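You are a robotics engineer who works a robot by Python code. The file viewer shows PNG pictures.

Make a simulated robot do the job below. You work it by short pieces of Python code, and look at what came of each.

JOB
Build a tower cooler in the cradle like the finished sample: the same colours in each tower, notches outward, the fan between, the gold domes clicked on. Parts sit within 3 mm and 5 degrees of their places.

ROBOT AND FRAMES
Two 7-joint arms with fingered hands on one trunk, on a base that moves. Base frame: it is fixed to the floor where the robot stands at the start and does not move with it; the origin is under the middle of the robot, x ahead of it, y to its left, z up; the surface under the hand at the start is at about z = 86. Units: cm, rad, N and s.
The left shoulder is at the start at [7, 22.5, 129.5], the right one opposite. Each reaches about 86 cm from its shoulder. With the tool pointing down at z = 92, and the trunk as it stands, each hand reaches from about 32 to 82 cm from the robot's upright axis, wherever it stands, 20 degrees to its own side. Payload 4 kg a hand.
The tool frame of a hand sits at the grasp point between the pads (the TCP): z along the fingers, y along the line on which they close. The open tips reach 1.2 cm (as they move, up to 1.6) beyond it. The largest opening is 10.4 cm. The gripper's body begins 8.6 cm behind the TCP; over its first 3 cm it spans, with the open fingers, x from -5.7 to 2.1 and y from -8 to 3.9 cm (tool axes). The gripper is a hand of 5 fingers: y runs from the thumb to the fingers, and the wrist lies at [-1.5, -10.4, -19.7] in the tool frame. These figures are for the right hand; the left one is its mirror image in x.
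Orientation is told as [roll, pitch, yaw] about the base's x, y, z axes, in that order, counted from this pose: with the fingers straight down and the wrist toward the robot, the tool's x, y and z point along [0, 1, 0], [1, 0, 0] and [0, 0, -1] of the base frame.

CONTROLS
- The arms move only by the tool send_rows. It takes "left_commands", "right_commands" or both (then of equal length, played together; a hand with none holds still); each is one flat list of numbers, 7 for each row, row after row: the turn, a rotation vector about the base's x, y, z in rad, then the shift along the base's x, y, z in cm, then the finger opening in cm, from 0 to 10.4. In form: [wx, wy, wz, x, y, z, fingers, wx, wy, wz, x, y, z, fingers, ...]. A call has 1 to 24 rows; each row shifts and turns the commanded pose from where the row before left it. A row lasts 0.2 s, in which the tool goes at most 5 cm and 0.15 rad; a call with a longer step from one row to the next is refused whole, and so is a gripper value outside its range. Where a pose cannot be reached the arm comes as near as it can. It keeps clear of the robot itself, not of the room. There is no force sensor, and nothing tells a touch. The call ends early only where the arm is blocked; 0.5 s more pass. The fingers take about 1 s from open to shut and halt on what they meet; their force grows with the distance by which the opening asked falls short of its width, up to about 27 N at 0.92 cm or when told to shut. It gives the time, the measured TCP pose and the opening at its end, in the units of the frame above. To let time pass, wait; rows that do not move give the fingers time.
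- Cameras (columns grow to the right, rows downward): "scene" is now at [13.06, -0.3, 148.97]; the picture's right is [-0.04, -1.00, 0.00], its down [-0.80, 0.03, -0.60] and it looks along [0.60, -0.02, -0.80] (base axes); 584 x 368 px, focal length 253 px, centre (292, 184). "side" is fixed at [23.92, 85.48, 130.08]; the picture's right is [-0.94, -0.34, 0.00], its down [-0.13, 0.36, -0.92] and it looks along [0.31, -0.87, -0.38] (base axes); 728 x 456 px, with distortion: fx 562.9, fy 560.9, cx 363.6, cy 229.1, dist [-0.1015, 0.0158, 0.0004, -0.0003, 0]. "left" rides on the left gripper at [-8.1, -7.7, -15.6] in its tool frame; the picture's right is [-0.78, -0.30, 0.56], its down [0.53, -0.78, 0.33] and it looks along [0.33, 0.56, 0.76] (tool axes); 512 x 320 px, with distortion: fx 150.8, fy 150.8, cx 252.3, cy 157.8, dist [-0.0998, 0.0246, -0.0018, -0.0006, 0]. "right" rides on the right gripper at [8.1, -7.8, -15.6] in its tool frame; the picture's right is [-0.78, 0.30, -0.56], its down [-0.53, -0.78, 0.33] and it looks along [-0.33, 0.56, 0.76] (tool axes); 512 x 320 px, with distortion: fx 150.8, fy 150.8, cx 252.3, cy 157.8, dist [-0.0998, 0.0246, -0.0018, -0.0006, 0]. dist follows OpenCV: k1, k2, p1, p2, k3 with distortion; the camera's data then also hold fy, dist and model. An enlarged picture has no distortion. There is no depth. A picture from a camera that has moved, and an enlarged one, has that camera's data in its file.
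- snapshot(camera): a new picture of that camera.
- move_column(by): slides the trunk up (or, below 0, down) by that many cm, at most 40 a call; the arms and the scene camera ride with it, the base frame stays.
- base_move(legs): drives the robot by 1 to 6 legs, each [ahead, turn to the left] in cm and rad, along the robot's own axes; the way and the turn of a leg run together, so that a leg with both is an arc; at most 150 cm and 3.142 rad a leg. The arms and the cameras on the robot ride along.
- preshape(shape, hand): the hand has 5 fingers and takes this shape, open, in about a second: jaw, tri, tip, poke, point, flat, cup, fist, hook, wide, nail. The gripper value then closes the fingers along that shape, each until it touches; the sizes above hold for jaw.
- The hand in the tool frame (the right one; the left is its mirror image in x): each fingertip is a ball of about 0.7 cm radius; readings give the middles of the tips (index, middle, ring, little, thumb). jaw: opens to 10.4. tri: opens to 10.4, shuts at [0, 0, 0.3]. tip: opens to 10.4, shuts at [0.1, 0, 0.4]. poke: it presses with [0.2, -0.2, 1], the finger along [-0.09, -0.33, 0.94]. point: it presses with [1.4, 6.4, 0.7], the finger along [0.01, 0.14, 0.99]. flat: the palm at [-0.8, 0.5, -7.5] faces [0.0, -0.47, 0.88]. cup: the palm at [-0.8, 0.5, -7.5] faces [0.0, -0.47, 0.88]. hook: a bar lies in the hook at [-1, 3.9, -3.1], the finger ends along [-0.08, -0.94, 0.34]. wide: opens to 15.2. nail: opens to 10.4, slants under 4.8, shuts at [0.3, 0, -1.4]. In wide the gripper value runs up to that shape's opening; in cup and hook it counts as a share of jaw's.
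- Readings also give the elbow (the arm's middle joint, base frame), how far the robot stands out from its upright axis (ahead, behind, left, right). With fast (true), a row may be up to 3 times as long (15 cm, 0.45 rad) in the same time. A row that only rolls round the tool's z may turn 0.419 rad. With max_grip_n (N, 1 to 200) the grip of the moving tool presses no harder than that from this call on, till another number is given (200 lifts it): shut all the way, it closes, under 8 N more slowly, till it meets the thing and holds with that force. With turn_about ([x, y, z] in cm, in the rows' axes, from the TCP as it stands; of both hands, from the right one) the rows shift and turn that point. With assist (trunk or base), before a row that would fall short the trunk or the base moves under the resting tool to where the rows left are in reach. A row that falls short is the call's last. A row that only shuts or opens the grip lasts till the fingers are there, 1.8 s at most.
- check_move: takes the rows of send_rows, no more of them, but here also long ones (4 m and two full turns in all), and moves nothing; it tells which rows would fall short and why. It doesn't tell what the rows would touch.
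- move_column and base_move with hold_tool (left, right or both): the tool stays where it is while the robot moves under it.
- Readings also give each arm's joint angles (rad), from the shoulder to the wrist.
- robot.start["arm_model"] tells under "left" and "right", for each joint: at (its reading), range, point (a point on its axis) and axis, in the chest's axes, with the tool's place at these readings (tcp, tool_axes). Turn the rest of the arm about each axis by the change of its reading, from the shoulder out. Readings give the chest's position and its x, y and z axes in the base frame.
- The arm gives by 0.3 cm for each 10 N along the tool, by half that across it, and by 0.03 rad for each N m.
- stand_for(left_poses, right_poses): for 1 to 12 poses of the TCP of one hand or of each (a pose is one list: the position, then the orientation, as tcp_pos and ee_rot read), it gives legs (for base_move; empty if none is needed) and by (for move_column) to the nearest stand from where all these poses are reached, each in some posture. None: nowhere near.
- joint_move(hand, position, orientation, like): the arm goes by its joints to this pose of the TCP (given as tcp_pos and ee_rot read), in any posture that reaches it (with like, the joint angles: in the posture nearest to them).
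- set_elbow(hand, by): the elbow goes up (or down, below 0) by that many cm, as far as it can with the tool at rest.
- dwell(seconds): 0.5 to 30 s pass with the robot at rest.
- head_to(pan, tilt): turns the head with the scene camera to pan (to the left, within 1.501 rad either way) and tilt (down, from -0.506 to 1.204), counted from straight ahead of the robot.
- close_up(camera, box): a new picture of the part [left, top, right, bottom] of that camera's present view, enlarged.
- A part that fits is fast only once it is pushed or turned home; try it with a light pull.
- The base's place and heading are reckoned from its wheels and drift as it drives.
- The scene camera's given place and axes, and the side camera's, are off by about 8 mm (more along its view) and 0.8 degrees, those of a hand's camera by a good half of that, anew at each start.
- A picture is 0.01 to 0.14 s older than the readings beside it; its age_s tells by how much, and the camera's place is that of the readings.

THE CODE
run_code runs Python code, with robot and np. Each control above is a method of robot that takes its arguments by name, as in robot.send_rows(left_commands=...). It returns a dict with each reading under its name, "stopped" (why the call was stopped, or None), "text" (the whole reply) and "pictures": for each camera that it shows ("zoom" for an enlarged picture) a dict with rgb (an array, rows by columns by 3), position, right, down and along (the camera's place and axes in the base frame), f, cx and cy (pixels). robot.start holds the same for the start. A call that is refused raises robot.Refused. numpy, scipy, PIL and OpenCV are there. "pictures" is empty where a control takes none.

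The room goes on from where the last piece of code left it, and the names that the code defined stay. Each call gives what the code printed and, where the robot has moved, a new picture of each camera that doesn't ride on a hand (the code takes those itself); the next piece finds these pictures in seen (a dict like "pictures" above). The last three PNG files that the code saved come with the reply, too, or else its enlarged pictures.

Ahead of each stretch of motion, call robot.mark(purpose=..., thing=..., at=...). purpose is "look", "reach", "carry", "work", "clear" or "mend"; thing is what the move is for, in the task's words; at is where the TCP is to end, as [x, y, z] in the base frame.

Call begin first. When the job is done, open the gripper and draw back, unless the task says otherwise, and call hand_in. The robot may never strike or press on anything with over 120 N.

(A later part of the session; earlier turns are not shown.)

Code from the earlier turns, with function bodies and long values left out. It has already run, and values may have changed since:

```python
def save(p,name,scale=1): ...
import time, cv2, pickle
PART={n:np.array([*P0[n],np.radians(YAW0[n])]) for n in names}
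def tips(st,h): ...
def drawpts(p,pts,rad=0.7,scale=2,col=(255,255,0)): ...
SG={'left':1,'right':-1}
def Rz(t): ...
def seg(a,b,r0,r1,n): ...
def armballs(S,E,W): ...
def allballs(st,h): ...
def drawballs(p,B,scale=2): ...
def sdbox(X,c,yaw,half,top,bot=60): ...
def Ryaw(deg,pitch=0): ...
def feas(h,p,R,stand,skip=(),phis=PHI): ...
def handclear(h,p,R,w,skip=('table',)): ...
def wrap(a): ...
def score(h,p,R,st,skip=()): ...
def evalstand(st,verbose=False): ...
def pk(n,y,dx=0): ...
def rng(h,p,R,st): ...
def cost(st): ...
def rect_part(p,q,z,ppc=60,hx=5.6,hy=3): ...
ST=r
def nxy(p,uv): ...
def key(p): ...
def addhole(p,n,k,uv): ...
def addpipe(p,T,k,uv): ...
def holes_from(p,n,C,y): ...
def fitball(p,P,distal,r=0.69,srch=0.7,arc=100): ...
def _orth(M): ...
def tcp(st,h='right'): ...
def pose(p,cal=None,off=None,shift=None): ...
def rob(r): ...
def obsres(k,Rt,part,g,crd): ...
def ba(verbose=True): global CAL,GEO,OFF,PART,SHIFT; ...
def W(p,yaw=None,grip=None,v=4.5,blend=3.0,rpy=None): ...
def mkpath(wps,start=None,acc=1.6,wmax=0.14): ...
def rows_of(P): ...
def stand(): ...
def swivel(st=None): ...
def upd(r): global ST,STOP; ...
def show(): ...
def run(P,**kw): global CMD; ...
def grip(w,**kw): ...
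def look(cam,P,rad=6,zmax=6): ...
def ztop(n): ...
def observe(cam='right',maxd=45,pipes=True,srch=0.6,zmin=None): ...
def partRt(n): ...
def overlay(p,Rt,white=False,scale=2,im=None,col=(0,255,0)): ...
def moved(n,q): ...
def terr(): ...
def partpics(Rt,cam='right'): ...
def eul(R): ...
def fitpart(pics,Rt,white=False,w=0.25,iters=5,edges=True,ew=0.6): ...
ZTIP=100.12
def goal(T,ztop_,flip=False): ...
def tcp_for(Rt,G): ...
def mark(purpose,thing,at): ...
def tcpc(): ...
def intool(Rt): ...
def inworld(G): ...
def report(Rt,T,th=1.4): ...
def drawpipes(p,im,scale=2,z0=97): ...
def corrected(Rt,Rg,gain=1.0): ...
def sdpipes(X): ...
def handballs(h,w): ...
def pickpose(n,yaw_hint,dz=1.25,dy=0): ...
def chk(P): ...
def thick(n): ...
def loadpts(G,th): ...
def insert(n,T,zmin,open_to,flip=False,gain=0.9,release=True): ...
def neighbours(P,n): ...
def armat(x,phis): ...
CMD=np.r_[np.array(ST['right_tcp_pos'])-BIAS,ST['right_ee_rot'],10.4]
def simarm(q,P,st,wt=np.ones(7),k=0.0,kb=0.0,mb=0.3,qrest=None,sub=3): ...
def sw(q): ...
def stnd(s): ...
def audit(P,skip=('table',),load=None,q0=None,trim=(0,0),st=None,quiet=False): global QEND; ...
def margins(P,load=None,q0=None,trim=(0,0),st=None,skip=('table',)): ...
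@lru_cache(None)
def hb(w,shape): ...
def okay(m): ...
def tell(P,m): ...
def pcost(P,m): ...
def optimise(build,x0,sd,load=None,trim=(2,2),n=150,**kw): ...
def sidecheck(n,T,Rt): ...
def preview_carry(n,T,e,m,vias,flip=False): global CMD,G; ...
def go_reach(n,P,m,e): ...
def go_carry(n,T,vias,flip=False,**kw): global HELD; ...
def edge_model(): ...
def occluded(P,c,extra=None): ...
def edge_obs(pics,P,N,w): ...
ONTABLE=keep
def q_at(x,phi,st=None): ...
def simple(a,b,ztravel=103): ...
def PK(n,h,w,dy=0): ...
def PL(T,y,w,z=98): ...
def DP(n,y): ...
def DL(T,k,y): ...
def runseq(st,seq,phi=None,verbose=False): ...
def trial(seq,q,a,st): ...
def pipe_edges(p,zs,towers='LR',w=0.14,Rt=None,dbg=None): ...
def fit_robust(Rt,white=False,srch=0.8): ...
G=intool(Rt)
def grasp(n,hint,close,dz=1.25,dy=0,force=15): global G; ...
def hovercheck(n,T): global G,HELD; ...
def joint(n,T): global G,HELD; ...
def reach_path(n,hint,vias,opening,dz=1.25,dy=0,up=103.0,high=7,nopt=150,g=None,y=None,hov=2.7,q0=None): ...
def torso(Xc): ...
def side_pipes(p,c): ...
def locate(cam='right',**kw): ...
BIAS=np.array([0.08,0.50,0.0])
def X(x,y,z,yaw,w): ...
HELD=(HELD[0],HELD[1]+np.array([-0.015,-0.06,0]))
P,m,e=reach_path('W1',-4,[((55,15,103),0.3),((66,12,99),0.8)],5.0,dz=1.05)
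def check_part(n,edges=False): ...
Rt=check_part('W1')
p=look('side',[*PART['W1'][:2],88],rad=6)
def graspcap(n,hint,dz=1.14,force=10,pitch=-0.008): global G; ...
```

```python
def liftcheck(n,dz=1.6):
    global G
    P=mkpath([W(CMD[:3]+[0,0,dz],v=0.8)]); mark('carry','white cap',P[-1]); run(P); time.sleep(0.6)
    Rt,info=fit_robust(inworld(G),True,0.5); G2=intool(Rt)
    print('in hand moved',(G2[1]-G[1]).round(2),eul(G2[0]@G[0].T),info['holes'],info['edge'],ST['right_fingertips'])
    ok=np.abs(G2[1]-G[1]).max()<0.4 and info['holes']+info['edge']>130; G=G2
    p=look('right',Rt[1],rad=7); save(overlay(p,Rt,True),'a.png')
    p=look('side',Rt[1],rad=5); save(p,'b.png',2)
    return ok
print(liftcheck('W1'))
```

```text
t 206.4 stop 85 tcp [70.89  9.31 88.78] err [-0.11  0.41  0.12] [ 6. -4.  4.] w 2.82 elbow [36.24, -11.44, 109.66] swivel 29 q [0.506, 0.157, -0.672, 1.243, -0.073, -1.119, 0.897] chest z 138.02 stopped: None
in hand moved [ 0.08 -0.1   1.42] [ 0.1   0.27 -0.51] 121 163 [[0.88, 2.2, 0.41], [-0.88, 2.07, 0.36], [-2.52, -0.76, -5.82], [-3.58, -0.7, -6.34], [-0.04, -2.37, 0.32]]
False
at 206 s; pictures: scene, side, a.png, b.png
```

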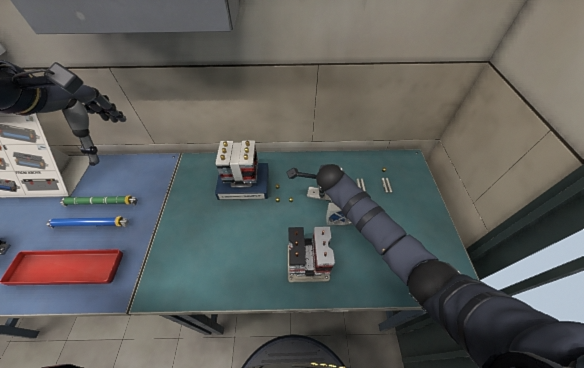

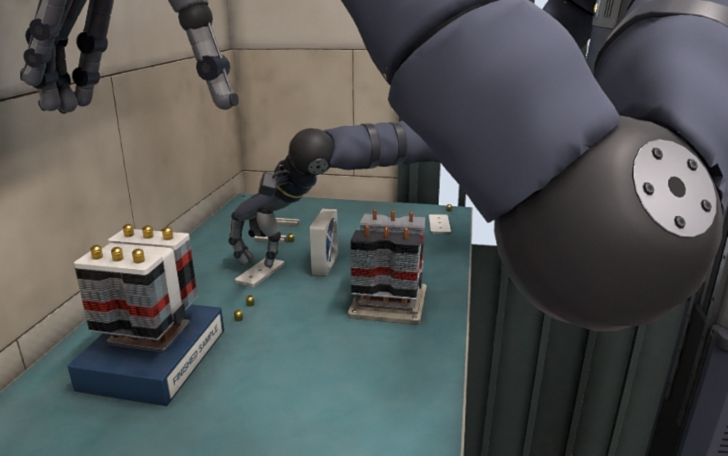

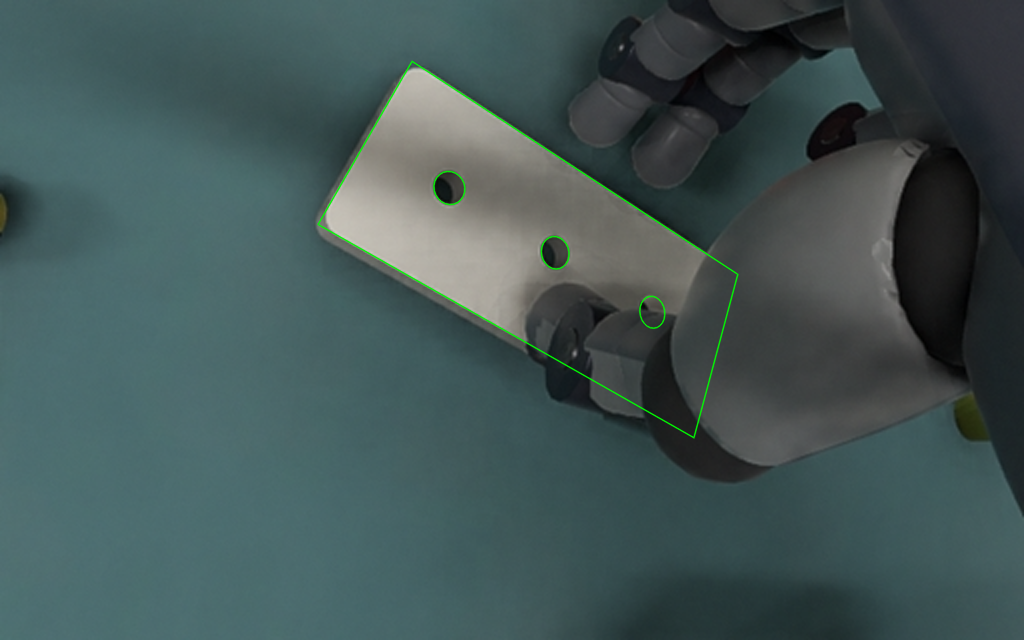

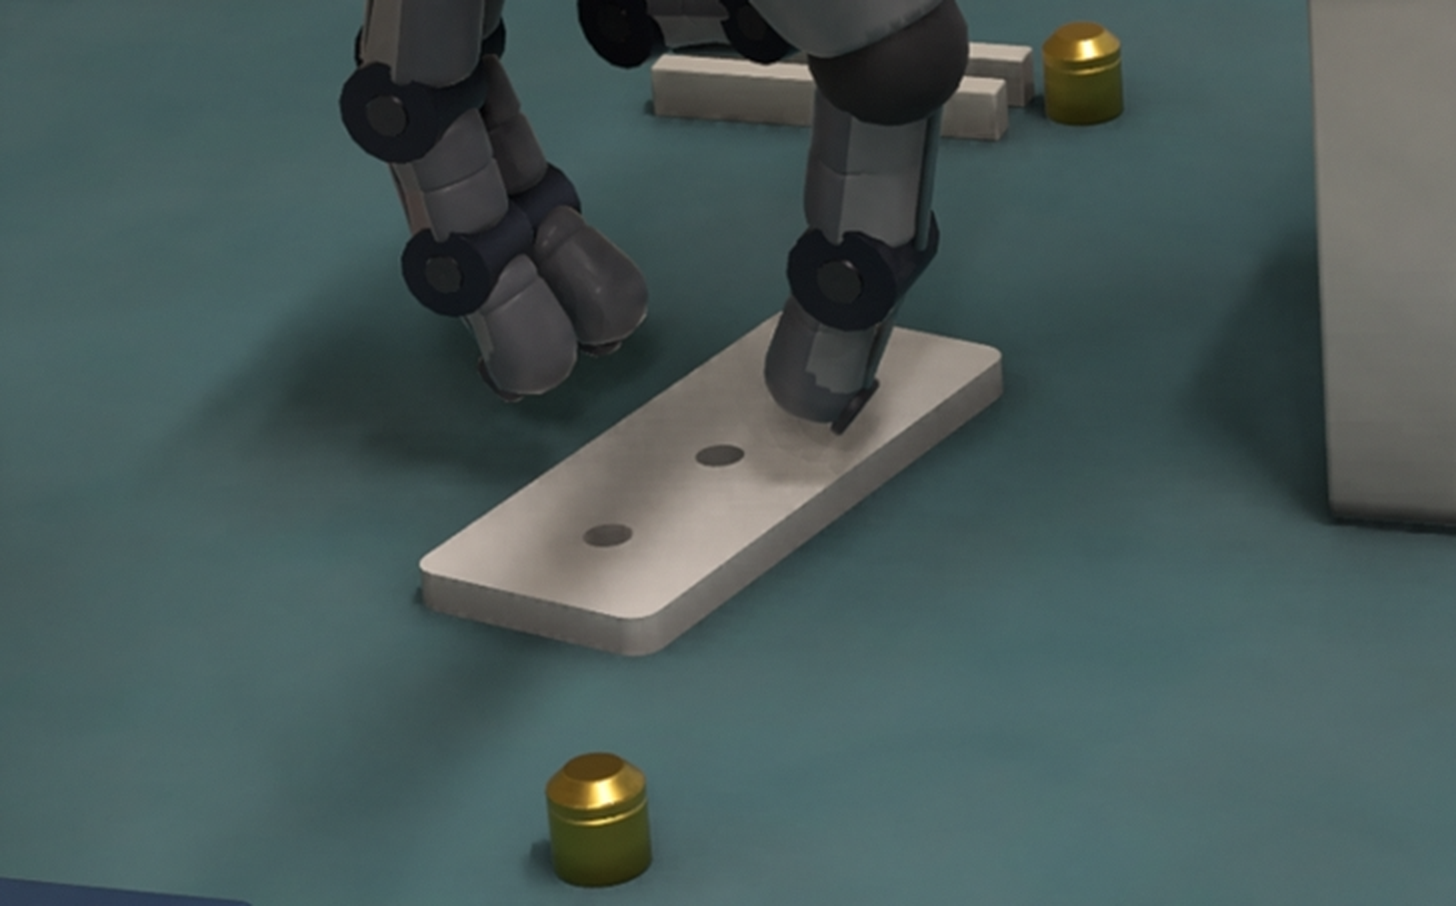

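```python
Rt=inworld(G); print(Rt[1]); PART['W1']=np.array([Rt[1][0],Rt[1][1],np.arctan2(Rt[0][1,0],Rt[0][0,0])]); ONTABLE.add('W1'); print(PART['W1'])
mark('mend','white cap',CMD)
r=robot.preshape(shape='nail',hand='right'); upd(r); SHAPE='tip'; show(); print(r['right_fingertips'])
CMD[6]=10.4
grip(4.8); time.sleep(0.6)
p=look('side',[*PART['W1'][:2],88.5],rad=6); save(drawpts(p,tips(ST,'right')[[0,4]]),'b.png')
p=look('right',[*PART['W1'][:2],87],rad=8); save(drawpts(p,tips(ST,'right')[[0,4]]),'a.png')
```

```text
[70.51   9.392 86.722]
[70.51   9.392 -1.663]
t 207.3 stop 86 tcp [70.89  9.3  88.75] err [-0.11  0.4   0.09] [ 6. -2.  4.] w 9.51 elbow [36.24, -11.44, 109.66] swivel 29 q [0.506, 0.157, -0.672, 1.243, -0.073, -1.119, 0.897] chest z 138.02 stopped: None
[[0.09, 5.51, 0.44], [-0.77, -0.32, -4.46], [-2.49, -0.67, -5.48], [-3.63, -0.8, -6.16], [0.01, -5.86, 0.17]]
t 209.0 stop 87 tcp [70.89  9.31 88.75] err [-0.11  0.41  0.09] [ 6. -2.  4.] w 4.78 elbow [36.24, -11.44, 109.66] swivel 29 q [0.506, 0.157, -0.672, 1.243, -0.073, -1.119, 0.897] chest z 138.02 stopped: None
tips [[0.13, 3.17, -1.46], [-0.83, -0.35, -4.69], [-2.5, -0.74, -5.49], [-3.57, -0.82, -6.22], [0.03, -3.02, -1.33]]
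at 209 s; pictures: scene, side, b.png, a.png
```

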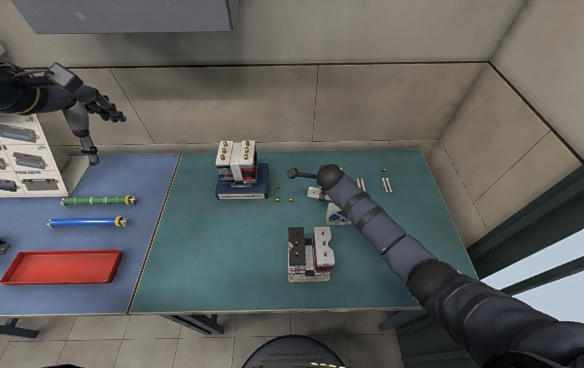

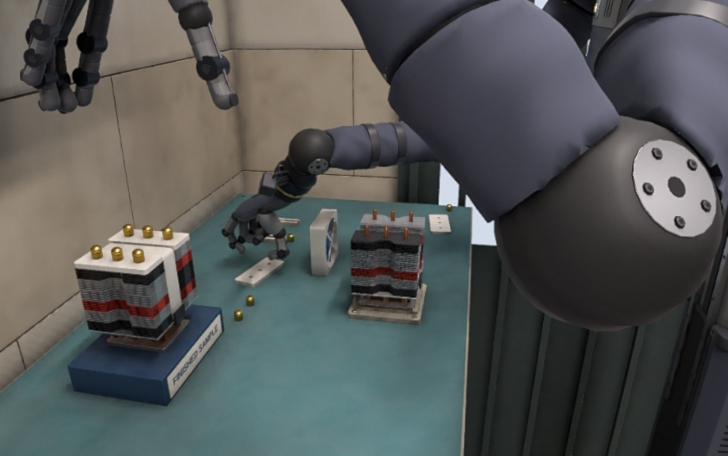

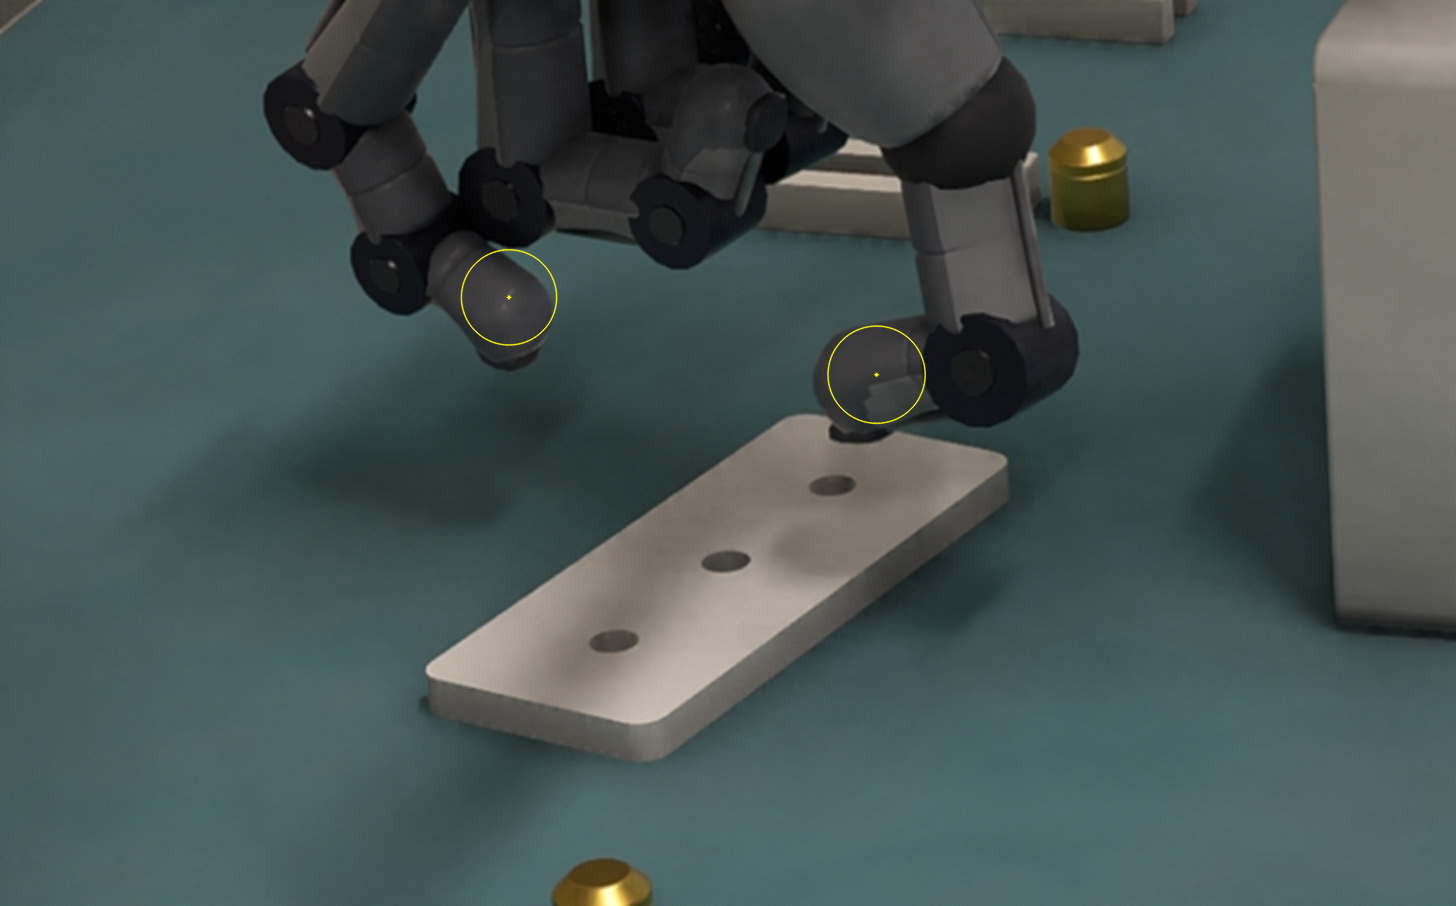

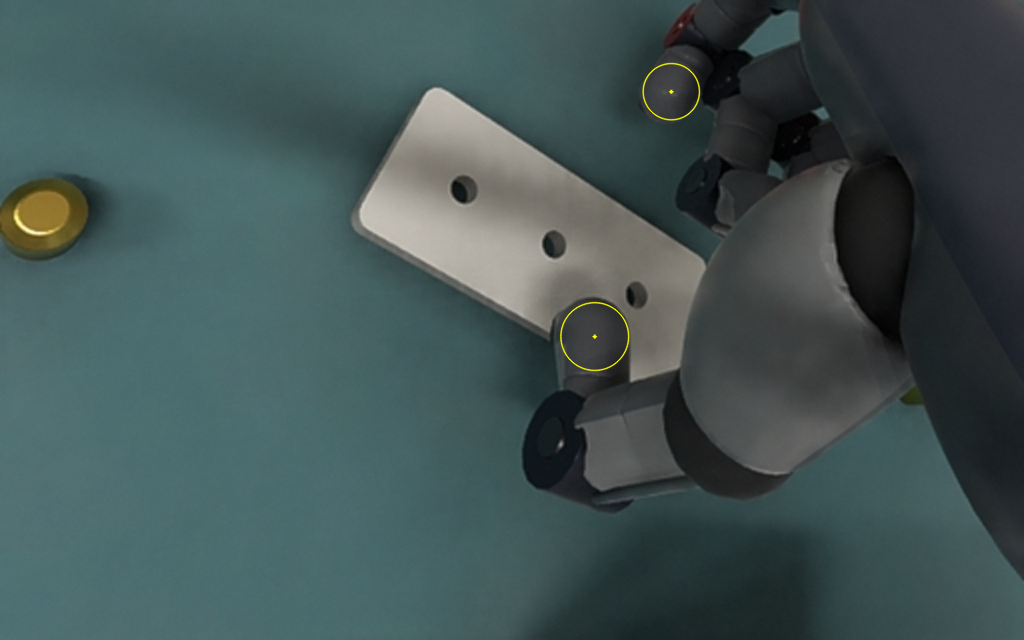

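```python
locate(edges=False)
def nailcap(n,hint,force=8,zt=-0.62,purpose='reach'):
    global G
    g,y=pickpose(n,hint,zt,0); R,t=tcpc(); e=t-CMD[:3]; g=g+BIAS-(0.8*e+0.2*BIAS)-Ryaw(y)@[0.08,0.05,0]; rp=np.array([0,0,np.radians(y)])
    P=mkpath([W(g+[0,0,1.5],rpy=rp,v=2,blend=0.6),W(g,v=0.8)]); m=margins(P); print({k:round(v,1) for k,v in m['hand'].items() if v<4})
    mark(purpose,'white cap',g); run(P); time.sleep(0.3)
    print(ST['right_fingertips'])
    p=look('side',[*PART[n][:2],87],rad=5); save(p,'c.png',2)
def nailshut(n,force=8,to=0.0):
    global G
    grip(to,max_grip_n=force); ONTABLE.discard(n); time.sleep(0.6)
    Rt,info=fit_robust(partRt(n),True); G=intool(Rt)
    print('held',(Rt[1]-partRt(n)[1]).round(2),eul(Rt[0]@partRt(n)[0].T),info['holes'],info['edge'],'in tool',G[1].round(2))
    p=look('right',Rt[1],rad=7); save(overlay(p,Rt,True),'a.png')
    p=look('side',[*PART[n][:2],87],rad=5); save(p,'b.png',2)
nailcap('W1',-4,purpose='mend')
```

```text
right [('W1', 3, [0.04, -0.04])]
offset [ 0.12 -0.    0.01 -0.02  0.01 -0.05  0.    0.    0.  ] true-cmd [-0.13  0.42  0.05] sd [0.019 0.022 0.046]
{'fan': 0.8}
t 210.1 stop 88 tcp [70.55  9.43 85.32] err [ 0.01  0.55 -0.06] [ 4. -3.  7.] w 4.77 elbow [35.69, -10.52, 109.75] swivel 28 q [0.492, 0.127, -0.675, 1.143, -0.119, -1.047, 0.946] chest z 138.02 stopped: None
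[[0.13, 3.17, -1.46], [-0.83, -0.35, -4.69], [-2.5, -0.74, -5.49], [-3.57, -0.82, -6.22], [0.1, -3.19, -1.4]]
at 210 s; pictures: scene, side, c.png
```

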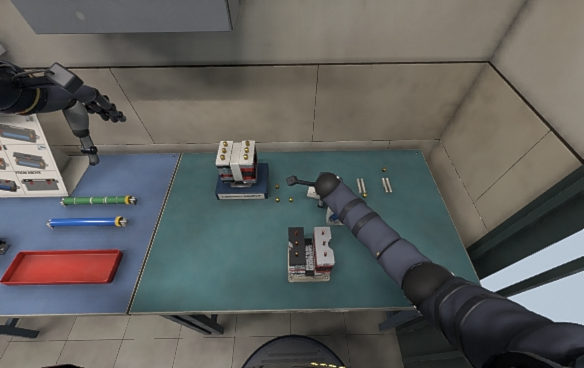

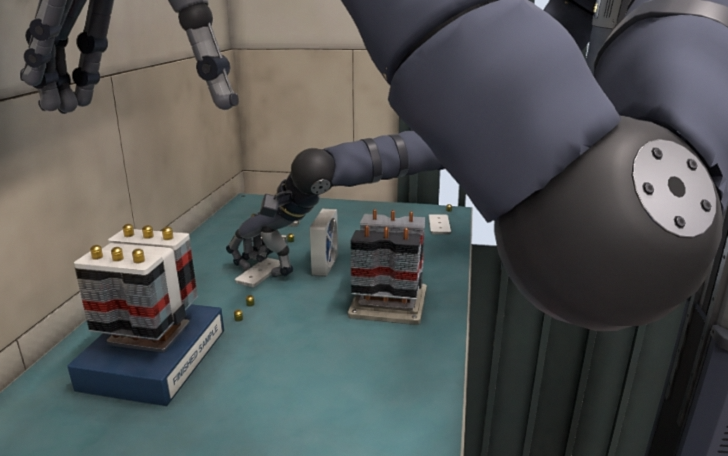

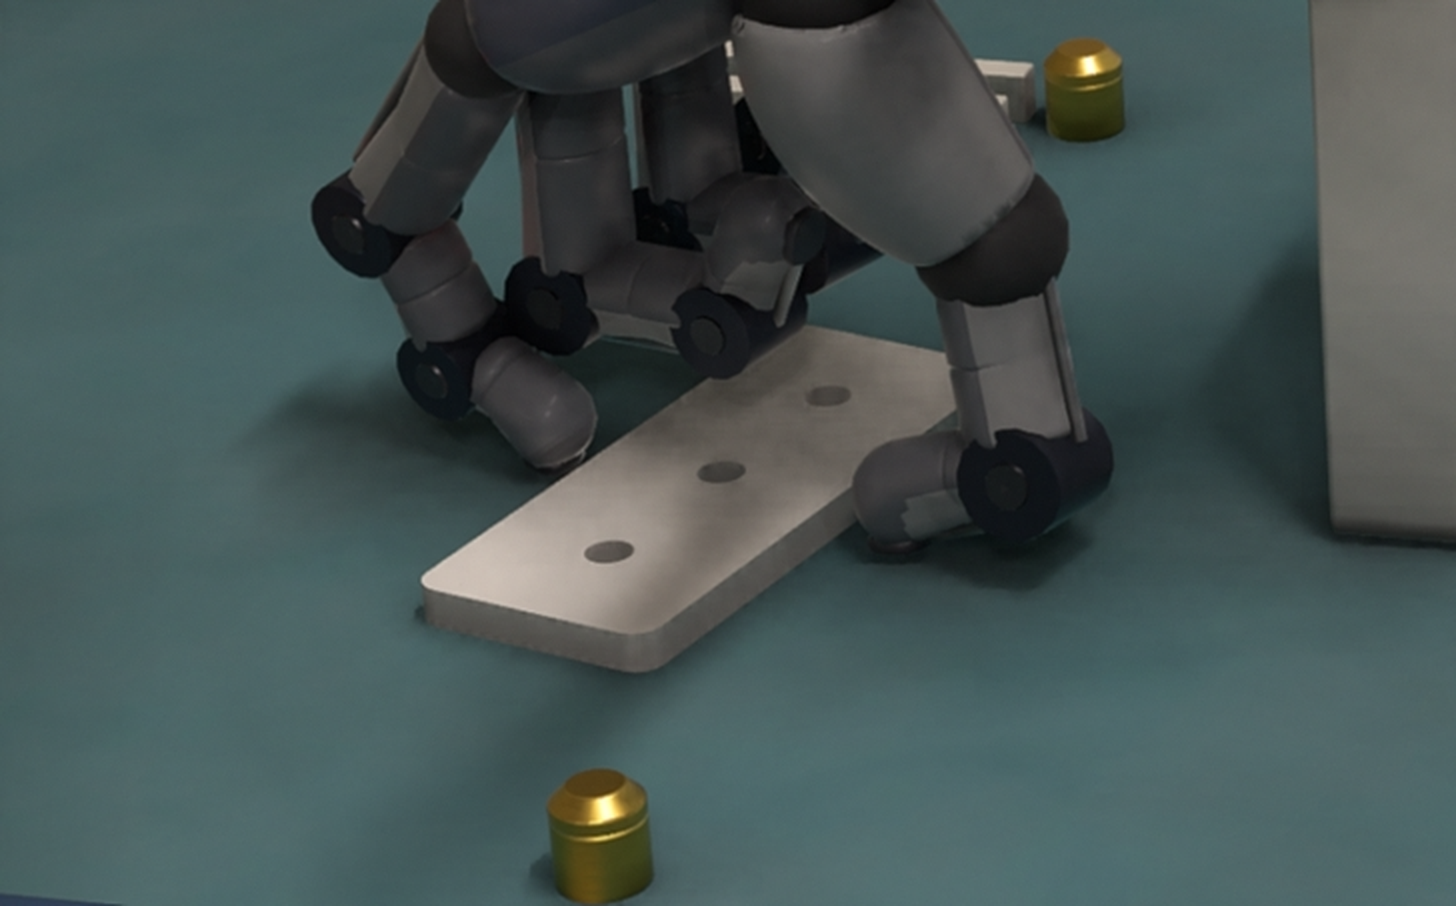

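```python
nailshut('W1',force=6)
```

```text
t 210.8 stop 89 tcp [70.57  9.47 85.33] err [ 0.03  0.59 -0.05] [ 4. -3.  7.] w 3.72 elbow [35.69, -10.52, 109.75] swivel 28 q [0.494, 0.127, -0.675, 1.143, -0.119, -1.047, 0.944] chest z 138.02 stopped: None
tips [[0.17, 2.42, -1.31], [-0.83, -0.35, -4.69], [-2.5, -0.74, -5.49], [-3.57, -0.82, -6.22], [0.19, -2.71, -1.37]]
held [ 0.03  0.21 -0.06] [ 0.29 -0.02  0.42] 104 120 in tool [ 0.13 -0.04 -1.24]
at 211 s; pictures: scene, side, a.png, b.png
```

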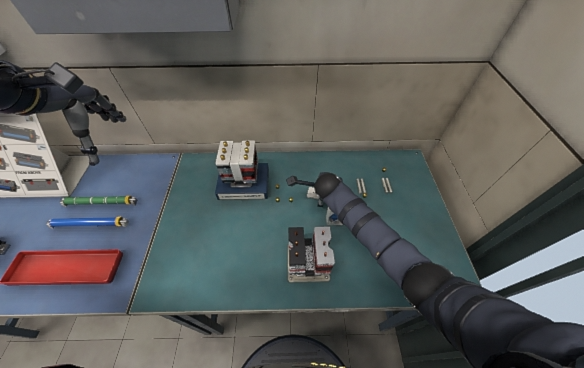

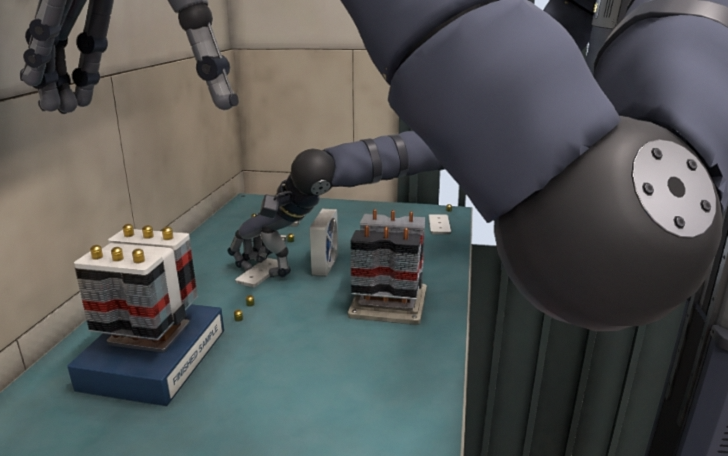

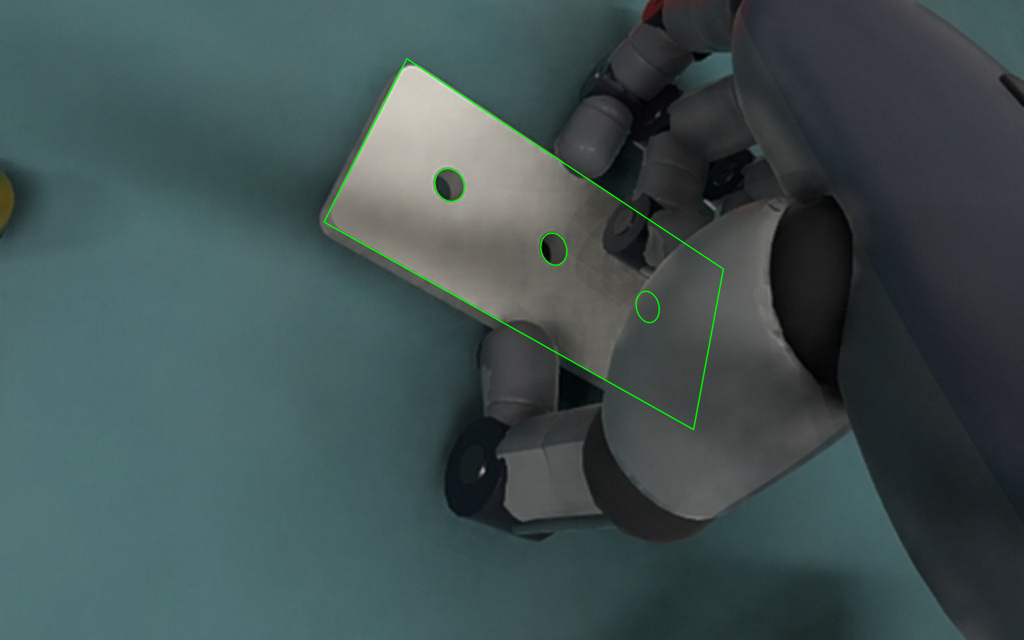

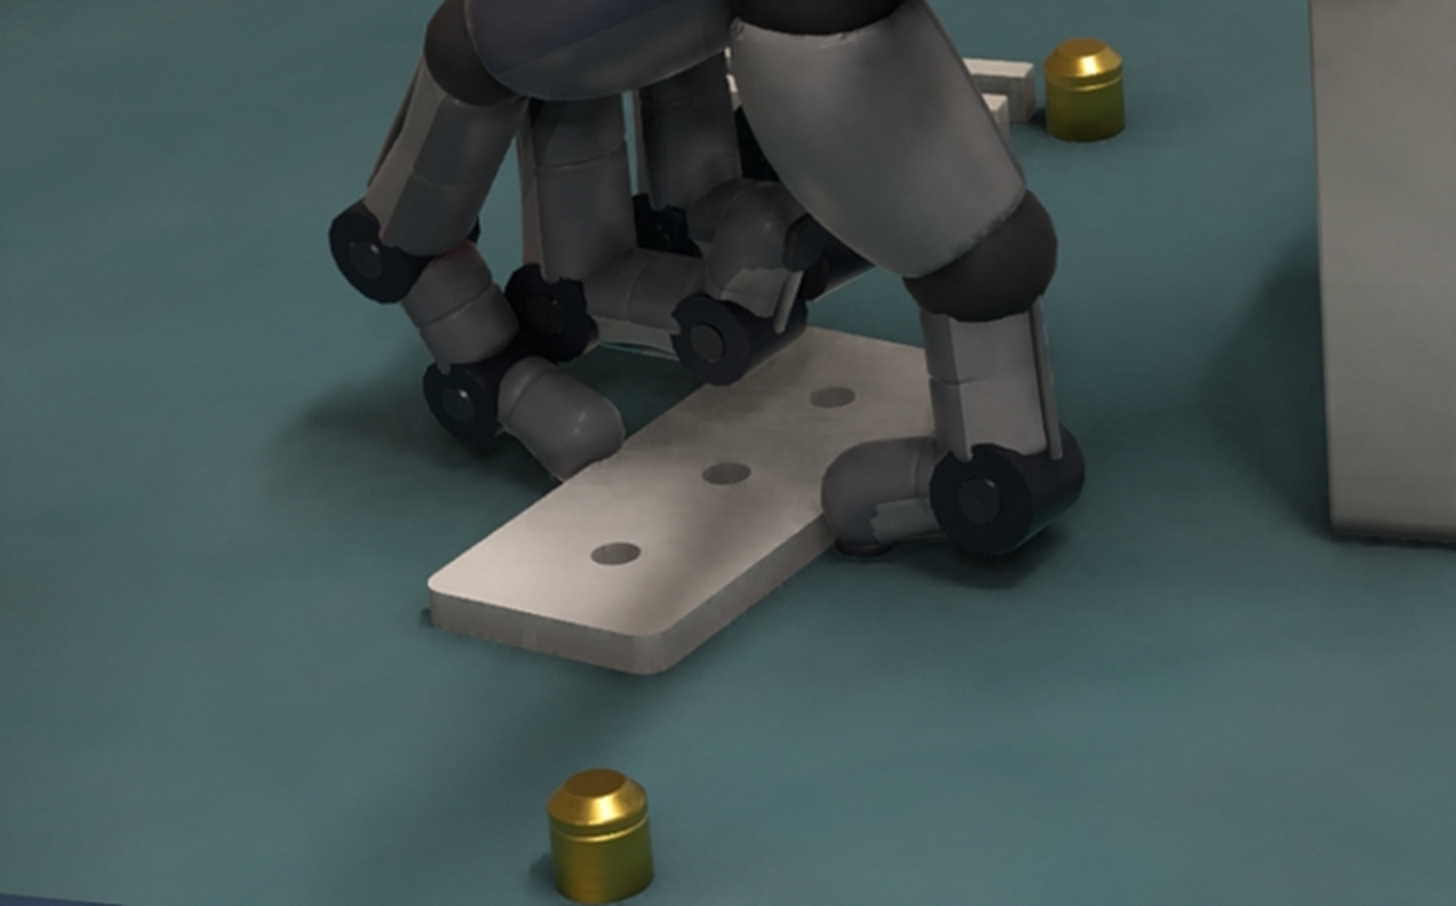

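```python
print(liftcheck('W1',2.0))
```

```text
t 211.9 stop 90 tcp [70.51  9.45 87.41] err [-0.03  0.57  0.03] [ 4. -3.  7.] w 3.34 elbow [35.7, -10.79, 109.56] swivel 28 q [0.494, 0.14, -0.665, 1.211, -0.103, -1.107, 0.923] chest z 138.02 stopped: None
in hand moved [-0.01 -0.04  0.19] [-1.5  -5.05 -0.33] 98 116 [[0.17, 2.42, -1.31], [-0.78, -0.33, -5.63], [-2.45, -0.57, -6.3], [-3.6, -0.77, -6.93], [0.13, -2.6, -1.51]]
True
at 212 s; pictures: scene, side, a.png, b.png
```

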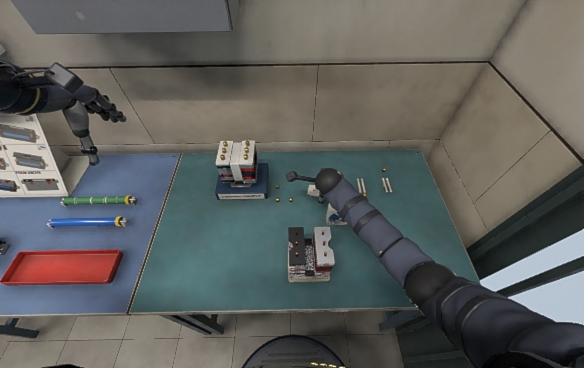

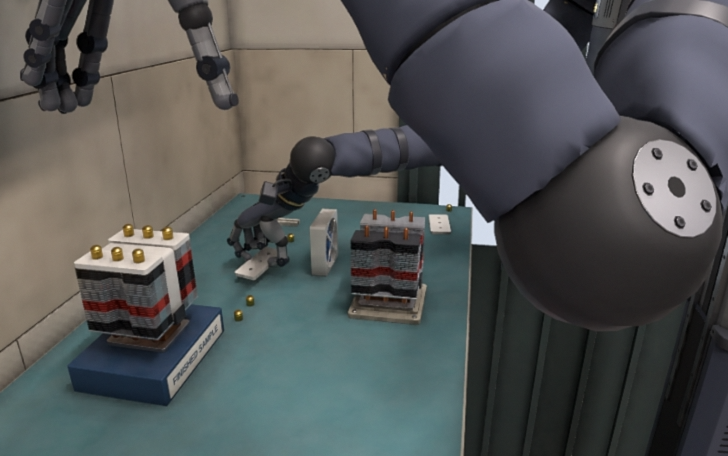

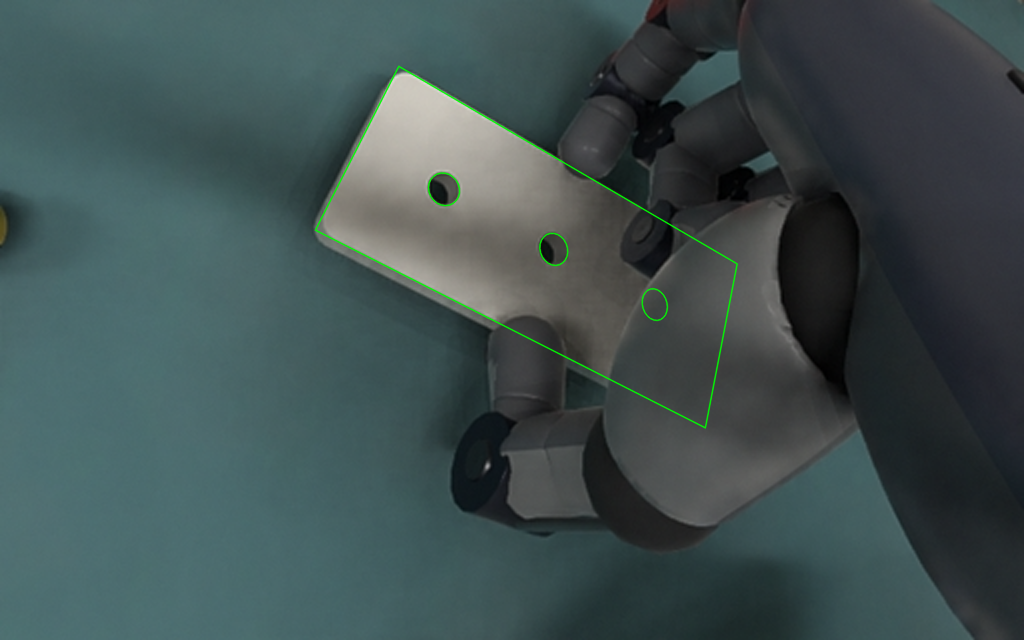

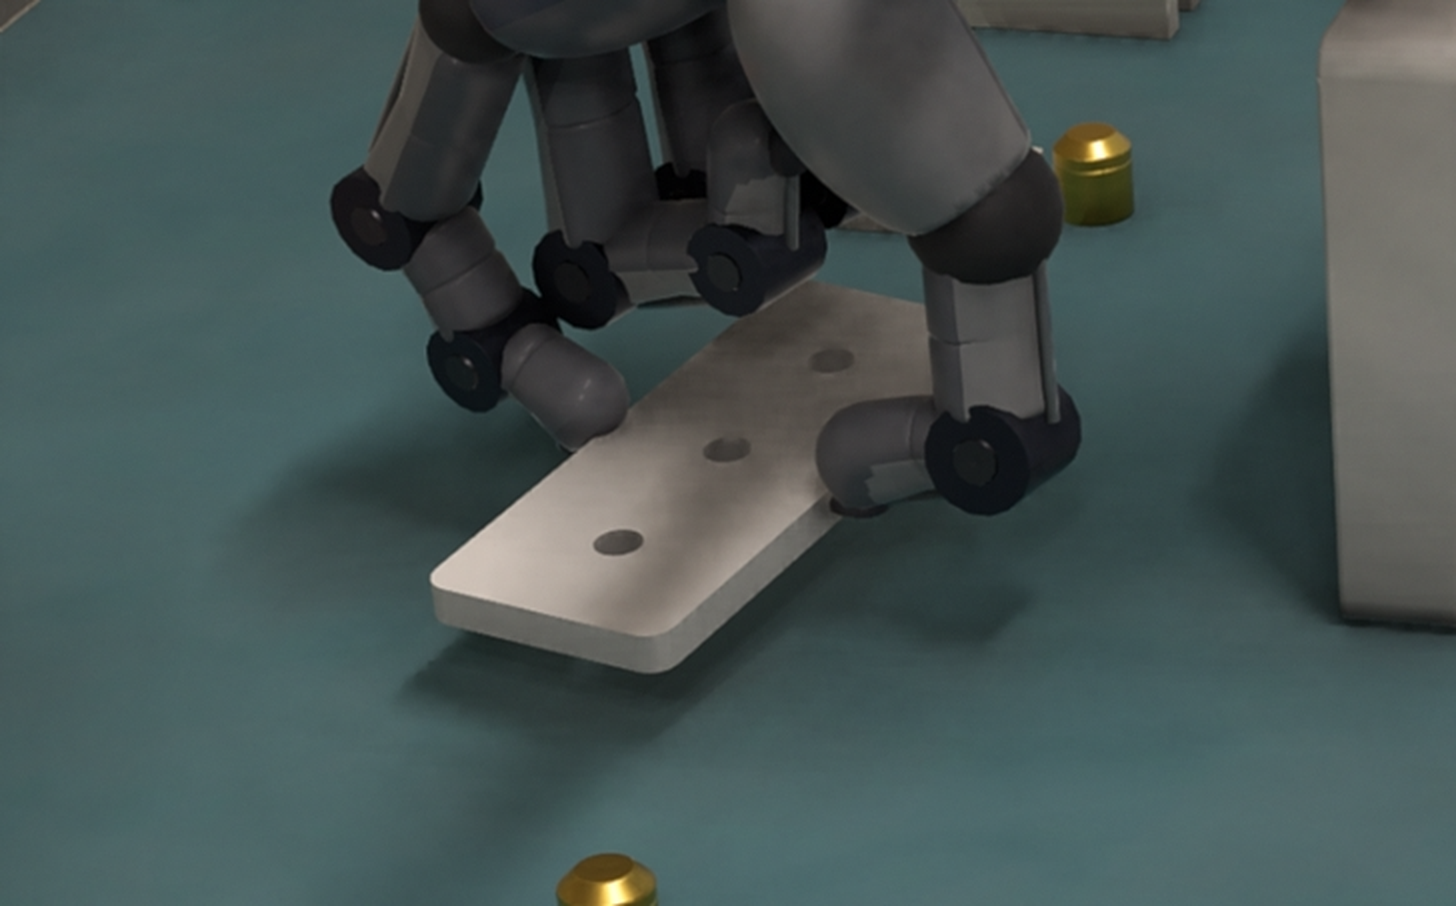

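```python
def recheck(t=1.5):
    global G
    r=robot.dwell(seconds=t); upd(r); show()
    Rt,info=fit_robust(inworld(G),True,0.5); G2=intool(Rt)
    print('in hand moved',(G2[1]-G[1]).round(3),eul(G2[0]@G[0].T),info['holes'],info['edge'],ST['right_fingertips']); G=G2; print(G[1].round(2),eul(Rt[0]))
    p=look('side',Rt[1],rad=5); save(p,'b.png',2)
recheck(2)
```

```text
t 213.9 stop 91 tcp [70.52  9.45 87.39] err [-0.02  0.57  0.01] [ 4. -3.  7.] w 3.36 elbow [35.7, -10.79, 109.56] swivel 28 q [0.494, 0.14, -0.665, 1.21, -0.103, -1.105, 0.923] chest z 138.02 stopped: None
in hand moved [ 0.007 -0.005  0.004] [-0.17  0.16 -0.12] 94 122 [[0.17, 2.42, -1.31], [-0.79, -0.17, -5.88], [-2.5, -0.44, -6.52], [-3.69, -0.61, -7.01], [0.1, -2.58, -1.33]]
[ 0.13 -0.08 -1.05] [  1.67  -4.61 -94.47]
at 214 s; pictures: scene, side, b.png
```

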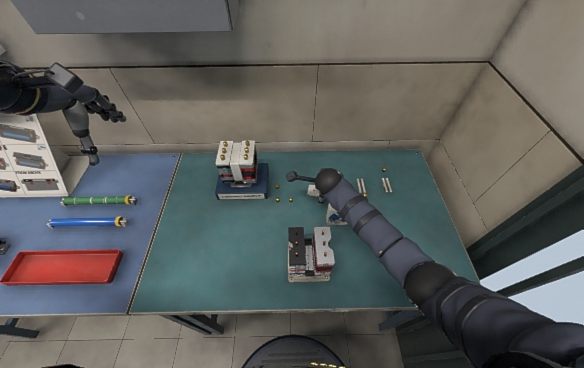

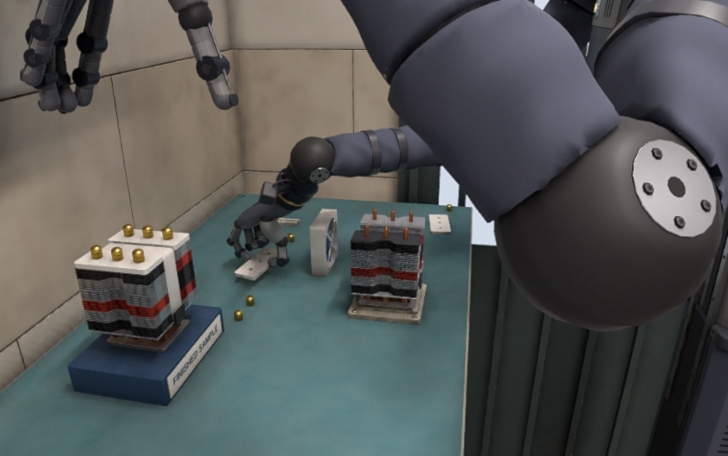

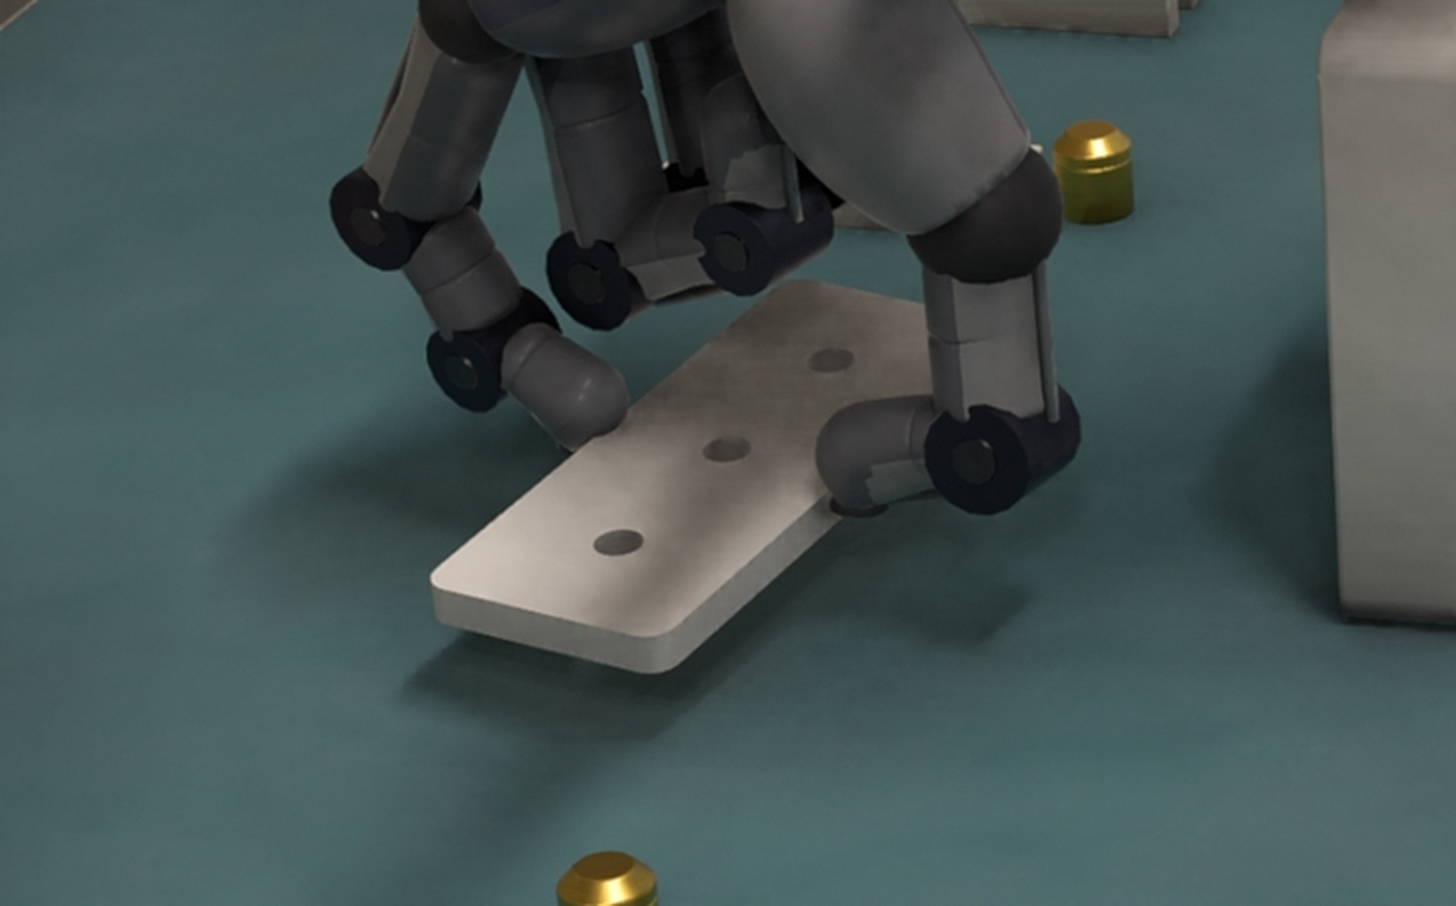

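```python
_hb0=handballs
def handballs(h,w):
    if SHAPE!='nail': return _hb0(h,w)
    y=max(w,WHELD)/2+0.7
    B=[seg((-1.5,-10.4,-19.7),(-1.5,-5.6,-13.4),4.2,4.0,4),seg((-1.6,-4,-11.3),(-1.6,-2,-9.8),3.2,3,2),seg((-3.6,-2,-9.5),(-3.9,2.5,-7.5),2.0,1.5,3),seg((0,-2,-9.5),(0.6,2.5,-7.5),2.0,1.5,3),
       seg((8.3,-8.2,-16.2),(8.6,-8.6,-16.8),1.8,1.8,2),seg((2,-8,-16.5),(8.6,-8.6,-16.8),1.2,1.2,4),
       seg((0,-2.8,-9),(0,-y-1.6,-5),1.7,1.2,4),seg((0,-y-1.6,-5),(0,-y-1.9,-1.5),1.0,.9,4),seg((0,-y-1.9,-1.5),(0,-y,-1.35),0.9,.85,3),
       seg((.8,3,-7),(.5,y+3,-4.3),.9,.9,4),seg((.5,y+3,-4.3),(.3,y+1.7,-2),.9,.8,3),seg((.3,y+1.7,-2),(.1,y,-1.35),.8,.85,3)]
    for x in (-0.85,-2.6,-4.0): B+=[seg((x,3,-7),(x,2.2,-3.6),0.9,0.85,4),seg((x,2.2,-3.6),(x,-0.5,-3.9),0.85,.8,3)]
    B=np.vstack(B); B[:,0]*=-SG[h]; return B
SHAPE='nail'; WHELD=3.8; hb.cache_clear()
def carry_path(n,T,vias,flip=False,gap=0.5,over=1.5,nopt=150,v=4.5,acc=1.6,lift=3.2):
    h,rp=tcp_for(goal(T,ZTIP+gap+thick(n),flip),G); h=h-BIAS; a=CMD[3:6].copy()
    def build(x):
        x=x.reshape(-1,4); f=np.maximum.accumulate(np.clip(x[:,3],0,1))
        return mkpath([W(CMD[:3]+[0,0,lift],v=min(v,2.5),blend=1.5)]+[W([p[0],p[1],np.clip(p[2],CMD[2]+4,h[2]+over+1)],rpy=a+(rp-a)*ff,blend=6,v=v) for p,ff in zip(x,f)]+[W(h+[0,0,over],rpy=rp,blend=1.0,v=v),W(h,v=0.8)],acc=acc)
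    P,m=optimise(build,np.ravel([[*p,f] for p,f in vias]),[1.5,2,1.5,.08]*len(vias),loadpts(G,thick(n)),n=nopt); print('end',P[-1].round(2)); return P,okay(m)
P,ok=carry_path('W1','L',[((66,13,96),0.25),((55,15,102),0.75)],v=3.5,acc=0.8,lift=2)
print(P[:,[0,1,2,5]].round(1).tolist())
```

```text
OK rows 22 hand {'cooler': 2.1, 'fan': 2.5, 'pipes': 1.9} arm {} joint 2 0.55 swivel end 49
vias [65.78, 12.62, 94.68, 0.16, 54.85, 14.61, 101.77, 0.84]
end [ 45.98  14.93 100.16   0.08   0.03   1.72   0.  ]
[[70.5, 8.9, 87.4, -0.1], [70.5, 8.9, 88.2, -0.1], [70.2, 9.2, 89.7, -0.1], [69.0, 10.1, 91.1, 0.0], [67.4, 11.3, 92.9, 0.1], [65.9, 12.3, 94.4, 0.2], [64.7, 12.8, 95.3, 0.3], [63.8, 13.0, 96.0, 0.4], [62.9, 13.1, 96.6, 0.5], [62.0, 13.3, 97.2, 0.6], [61.0, 13.5, 97.8, 0.7], [60.1, 13.7, 98.4, 0.8], [59.2, 13.8, 99.0, 0.9], [58.2, 14.0, 99.6, 1.0], [57.3, 14.2, 100.2, 1.1], [56.4, 14.3, 100.8, 1.3], [55.2, 14.5, 101.3, 1.4], [53.3, 14.6, 101.6, 1.5], [50.7, 14.8, 101.7, 1.6], [48.2, 14.9, 101.7, 1.6], [46.5, 14.9, 101.7, 1.7], [46.0, 14.9, 100.8, 1.7], [46.0, 14.9, 100.2, 1.7]]
at 214 s; pictures: none, as the robot has not moved
```

```python
if ok and chk(P):
    mark('carry','white cap',P[-1]); run(P); print(hovercheck('W1','L')); print(sidecheck('W1','L',HELD))
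```

```text
t 219.3 stop 92 tcp [ 46.04  15.49 100.06] err [ 0.06  0.56 -0.1 ] [5. 3. 7.] w 3.3 elbow [37.64, -21.63, 113.76] swivel 49 q [0.576, 0.501, -0.942, 1.915, 1.152, -1.311, -0.51] chest z 138.05 stopped: None
right [('L', 0), ('R', 3)]
edges fitting: plate 76 of 76 stacks 128 of 210
offset [-0.78 -0.63 -1.64  0.04  0.06  0.06  0.01 -0.02  0.29] true-cmd [ 0.1   0.61 -0.04] sd [0.023 0.024 0.044]
in hand moved [0.02 0.01 0.05] [ 0.88 -4.94 -0.08] {'holes': 118, 'edge': 123, 'sd': [0.004, 0.004, 0.002, 0.006, 0.009, 0.019], 'bias': [0.004, 0.005]}
hole bottoms - pipe tips [[0.063, 0.094, 0.179], [0.049, 0.118, 0.415], [0.035, 0.143, 0.652]] tilt deg 4.89
True
side: pipes 0.01 3 holes [-0.043]
[0. 0. 0.]
at 219 s; pictures: scene, side, a.png, b.png
```

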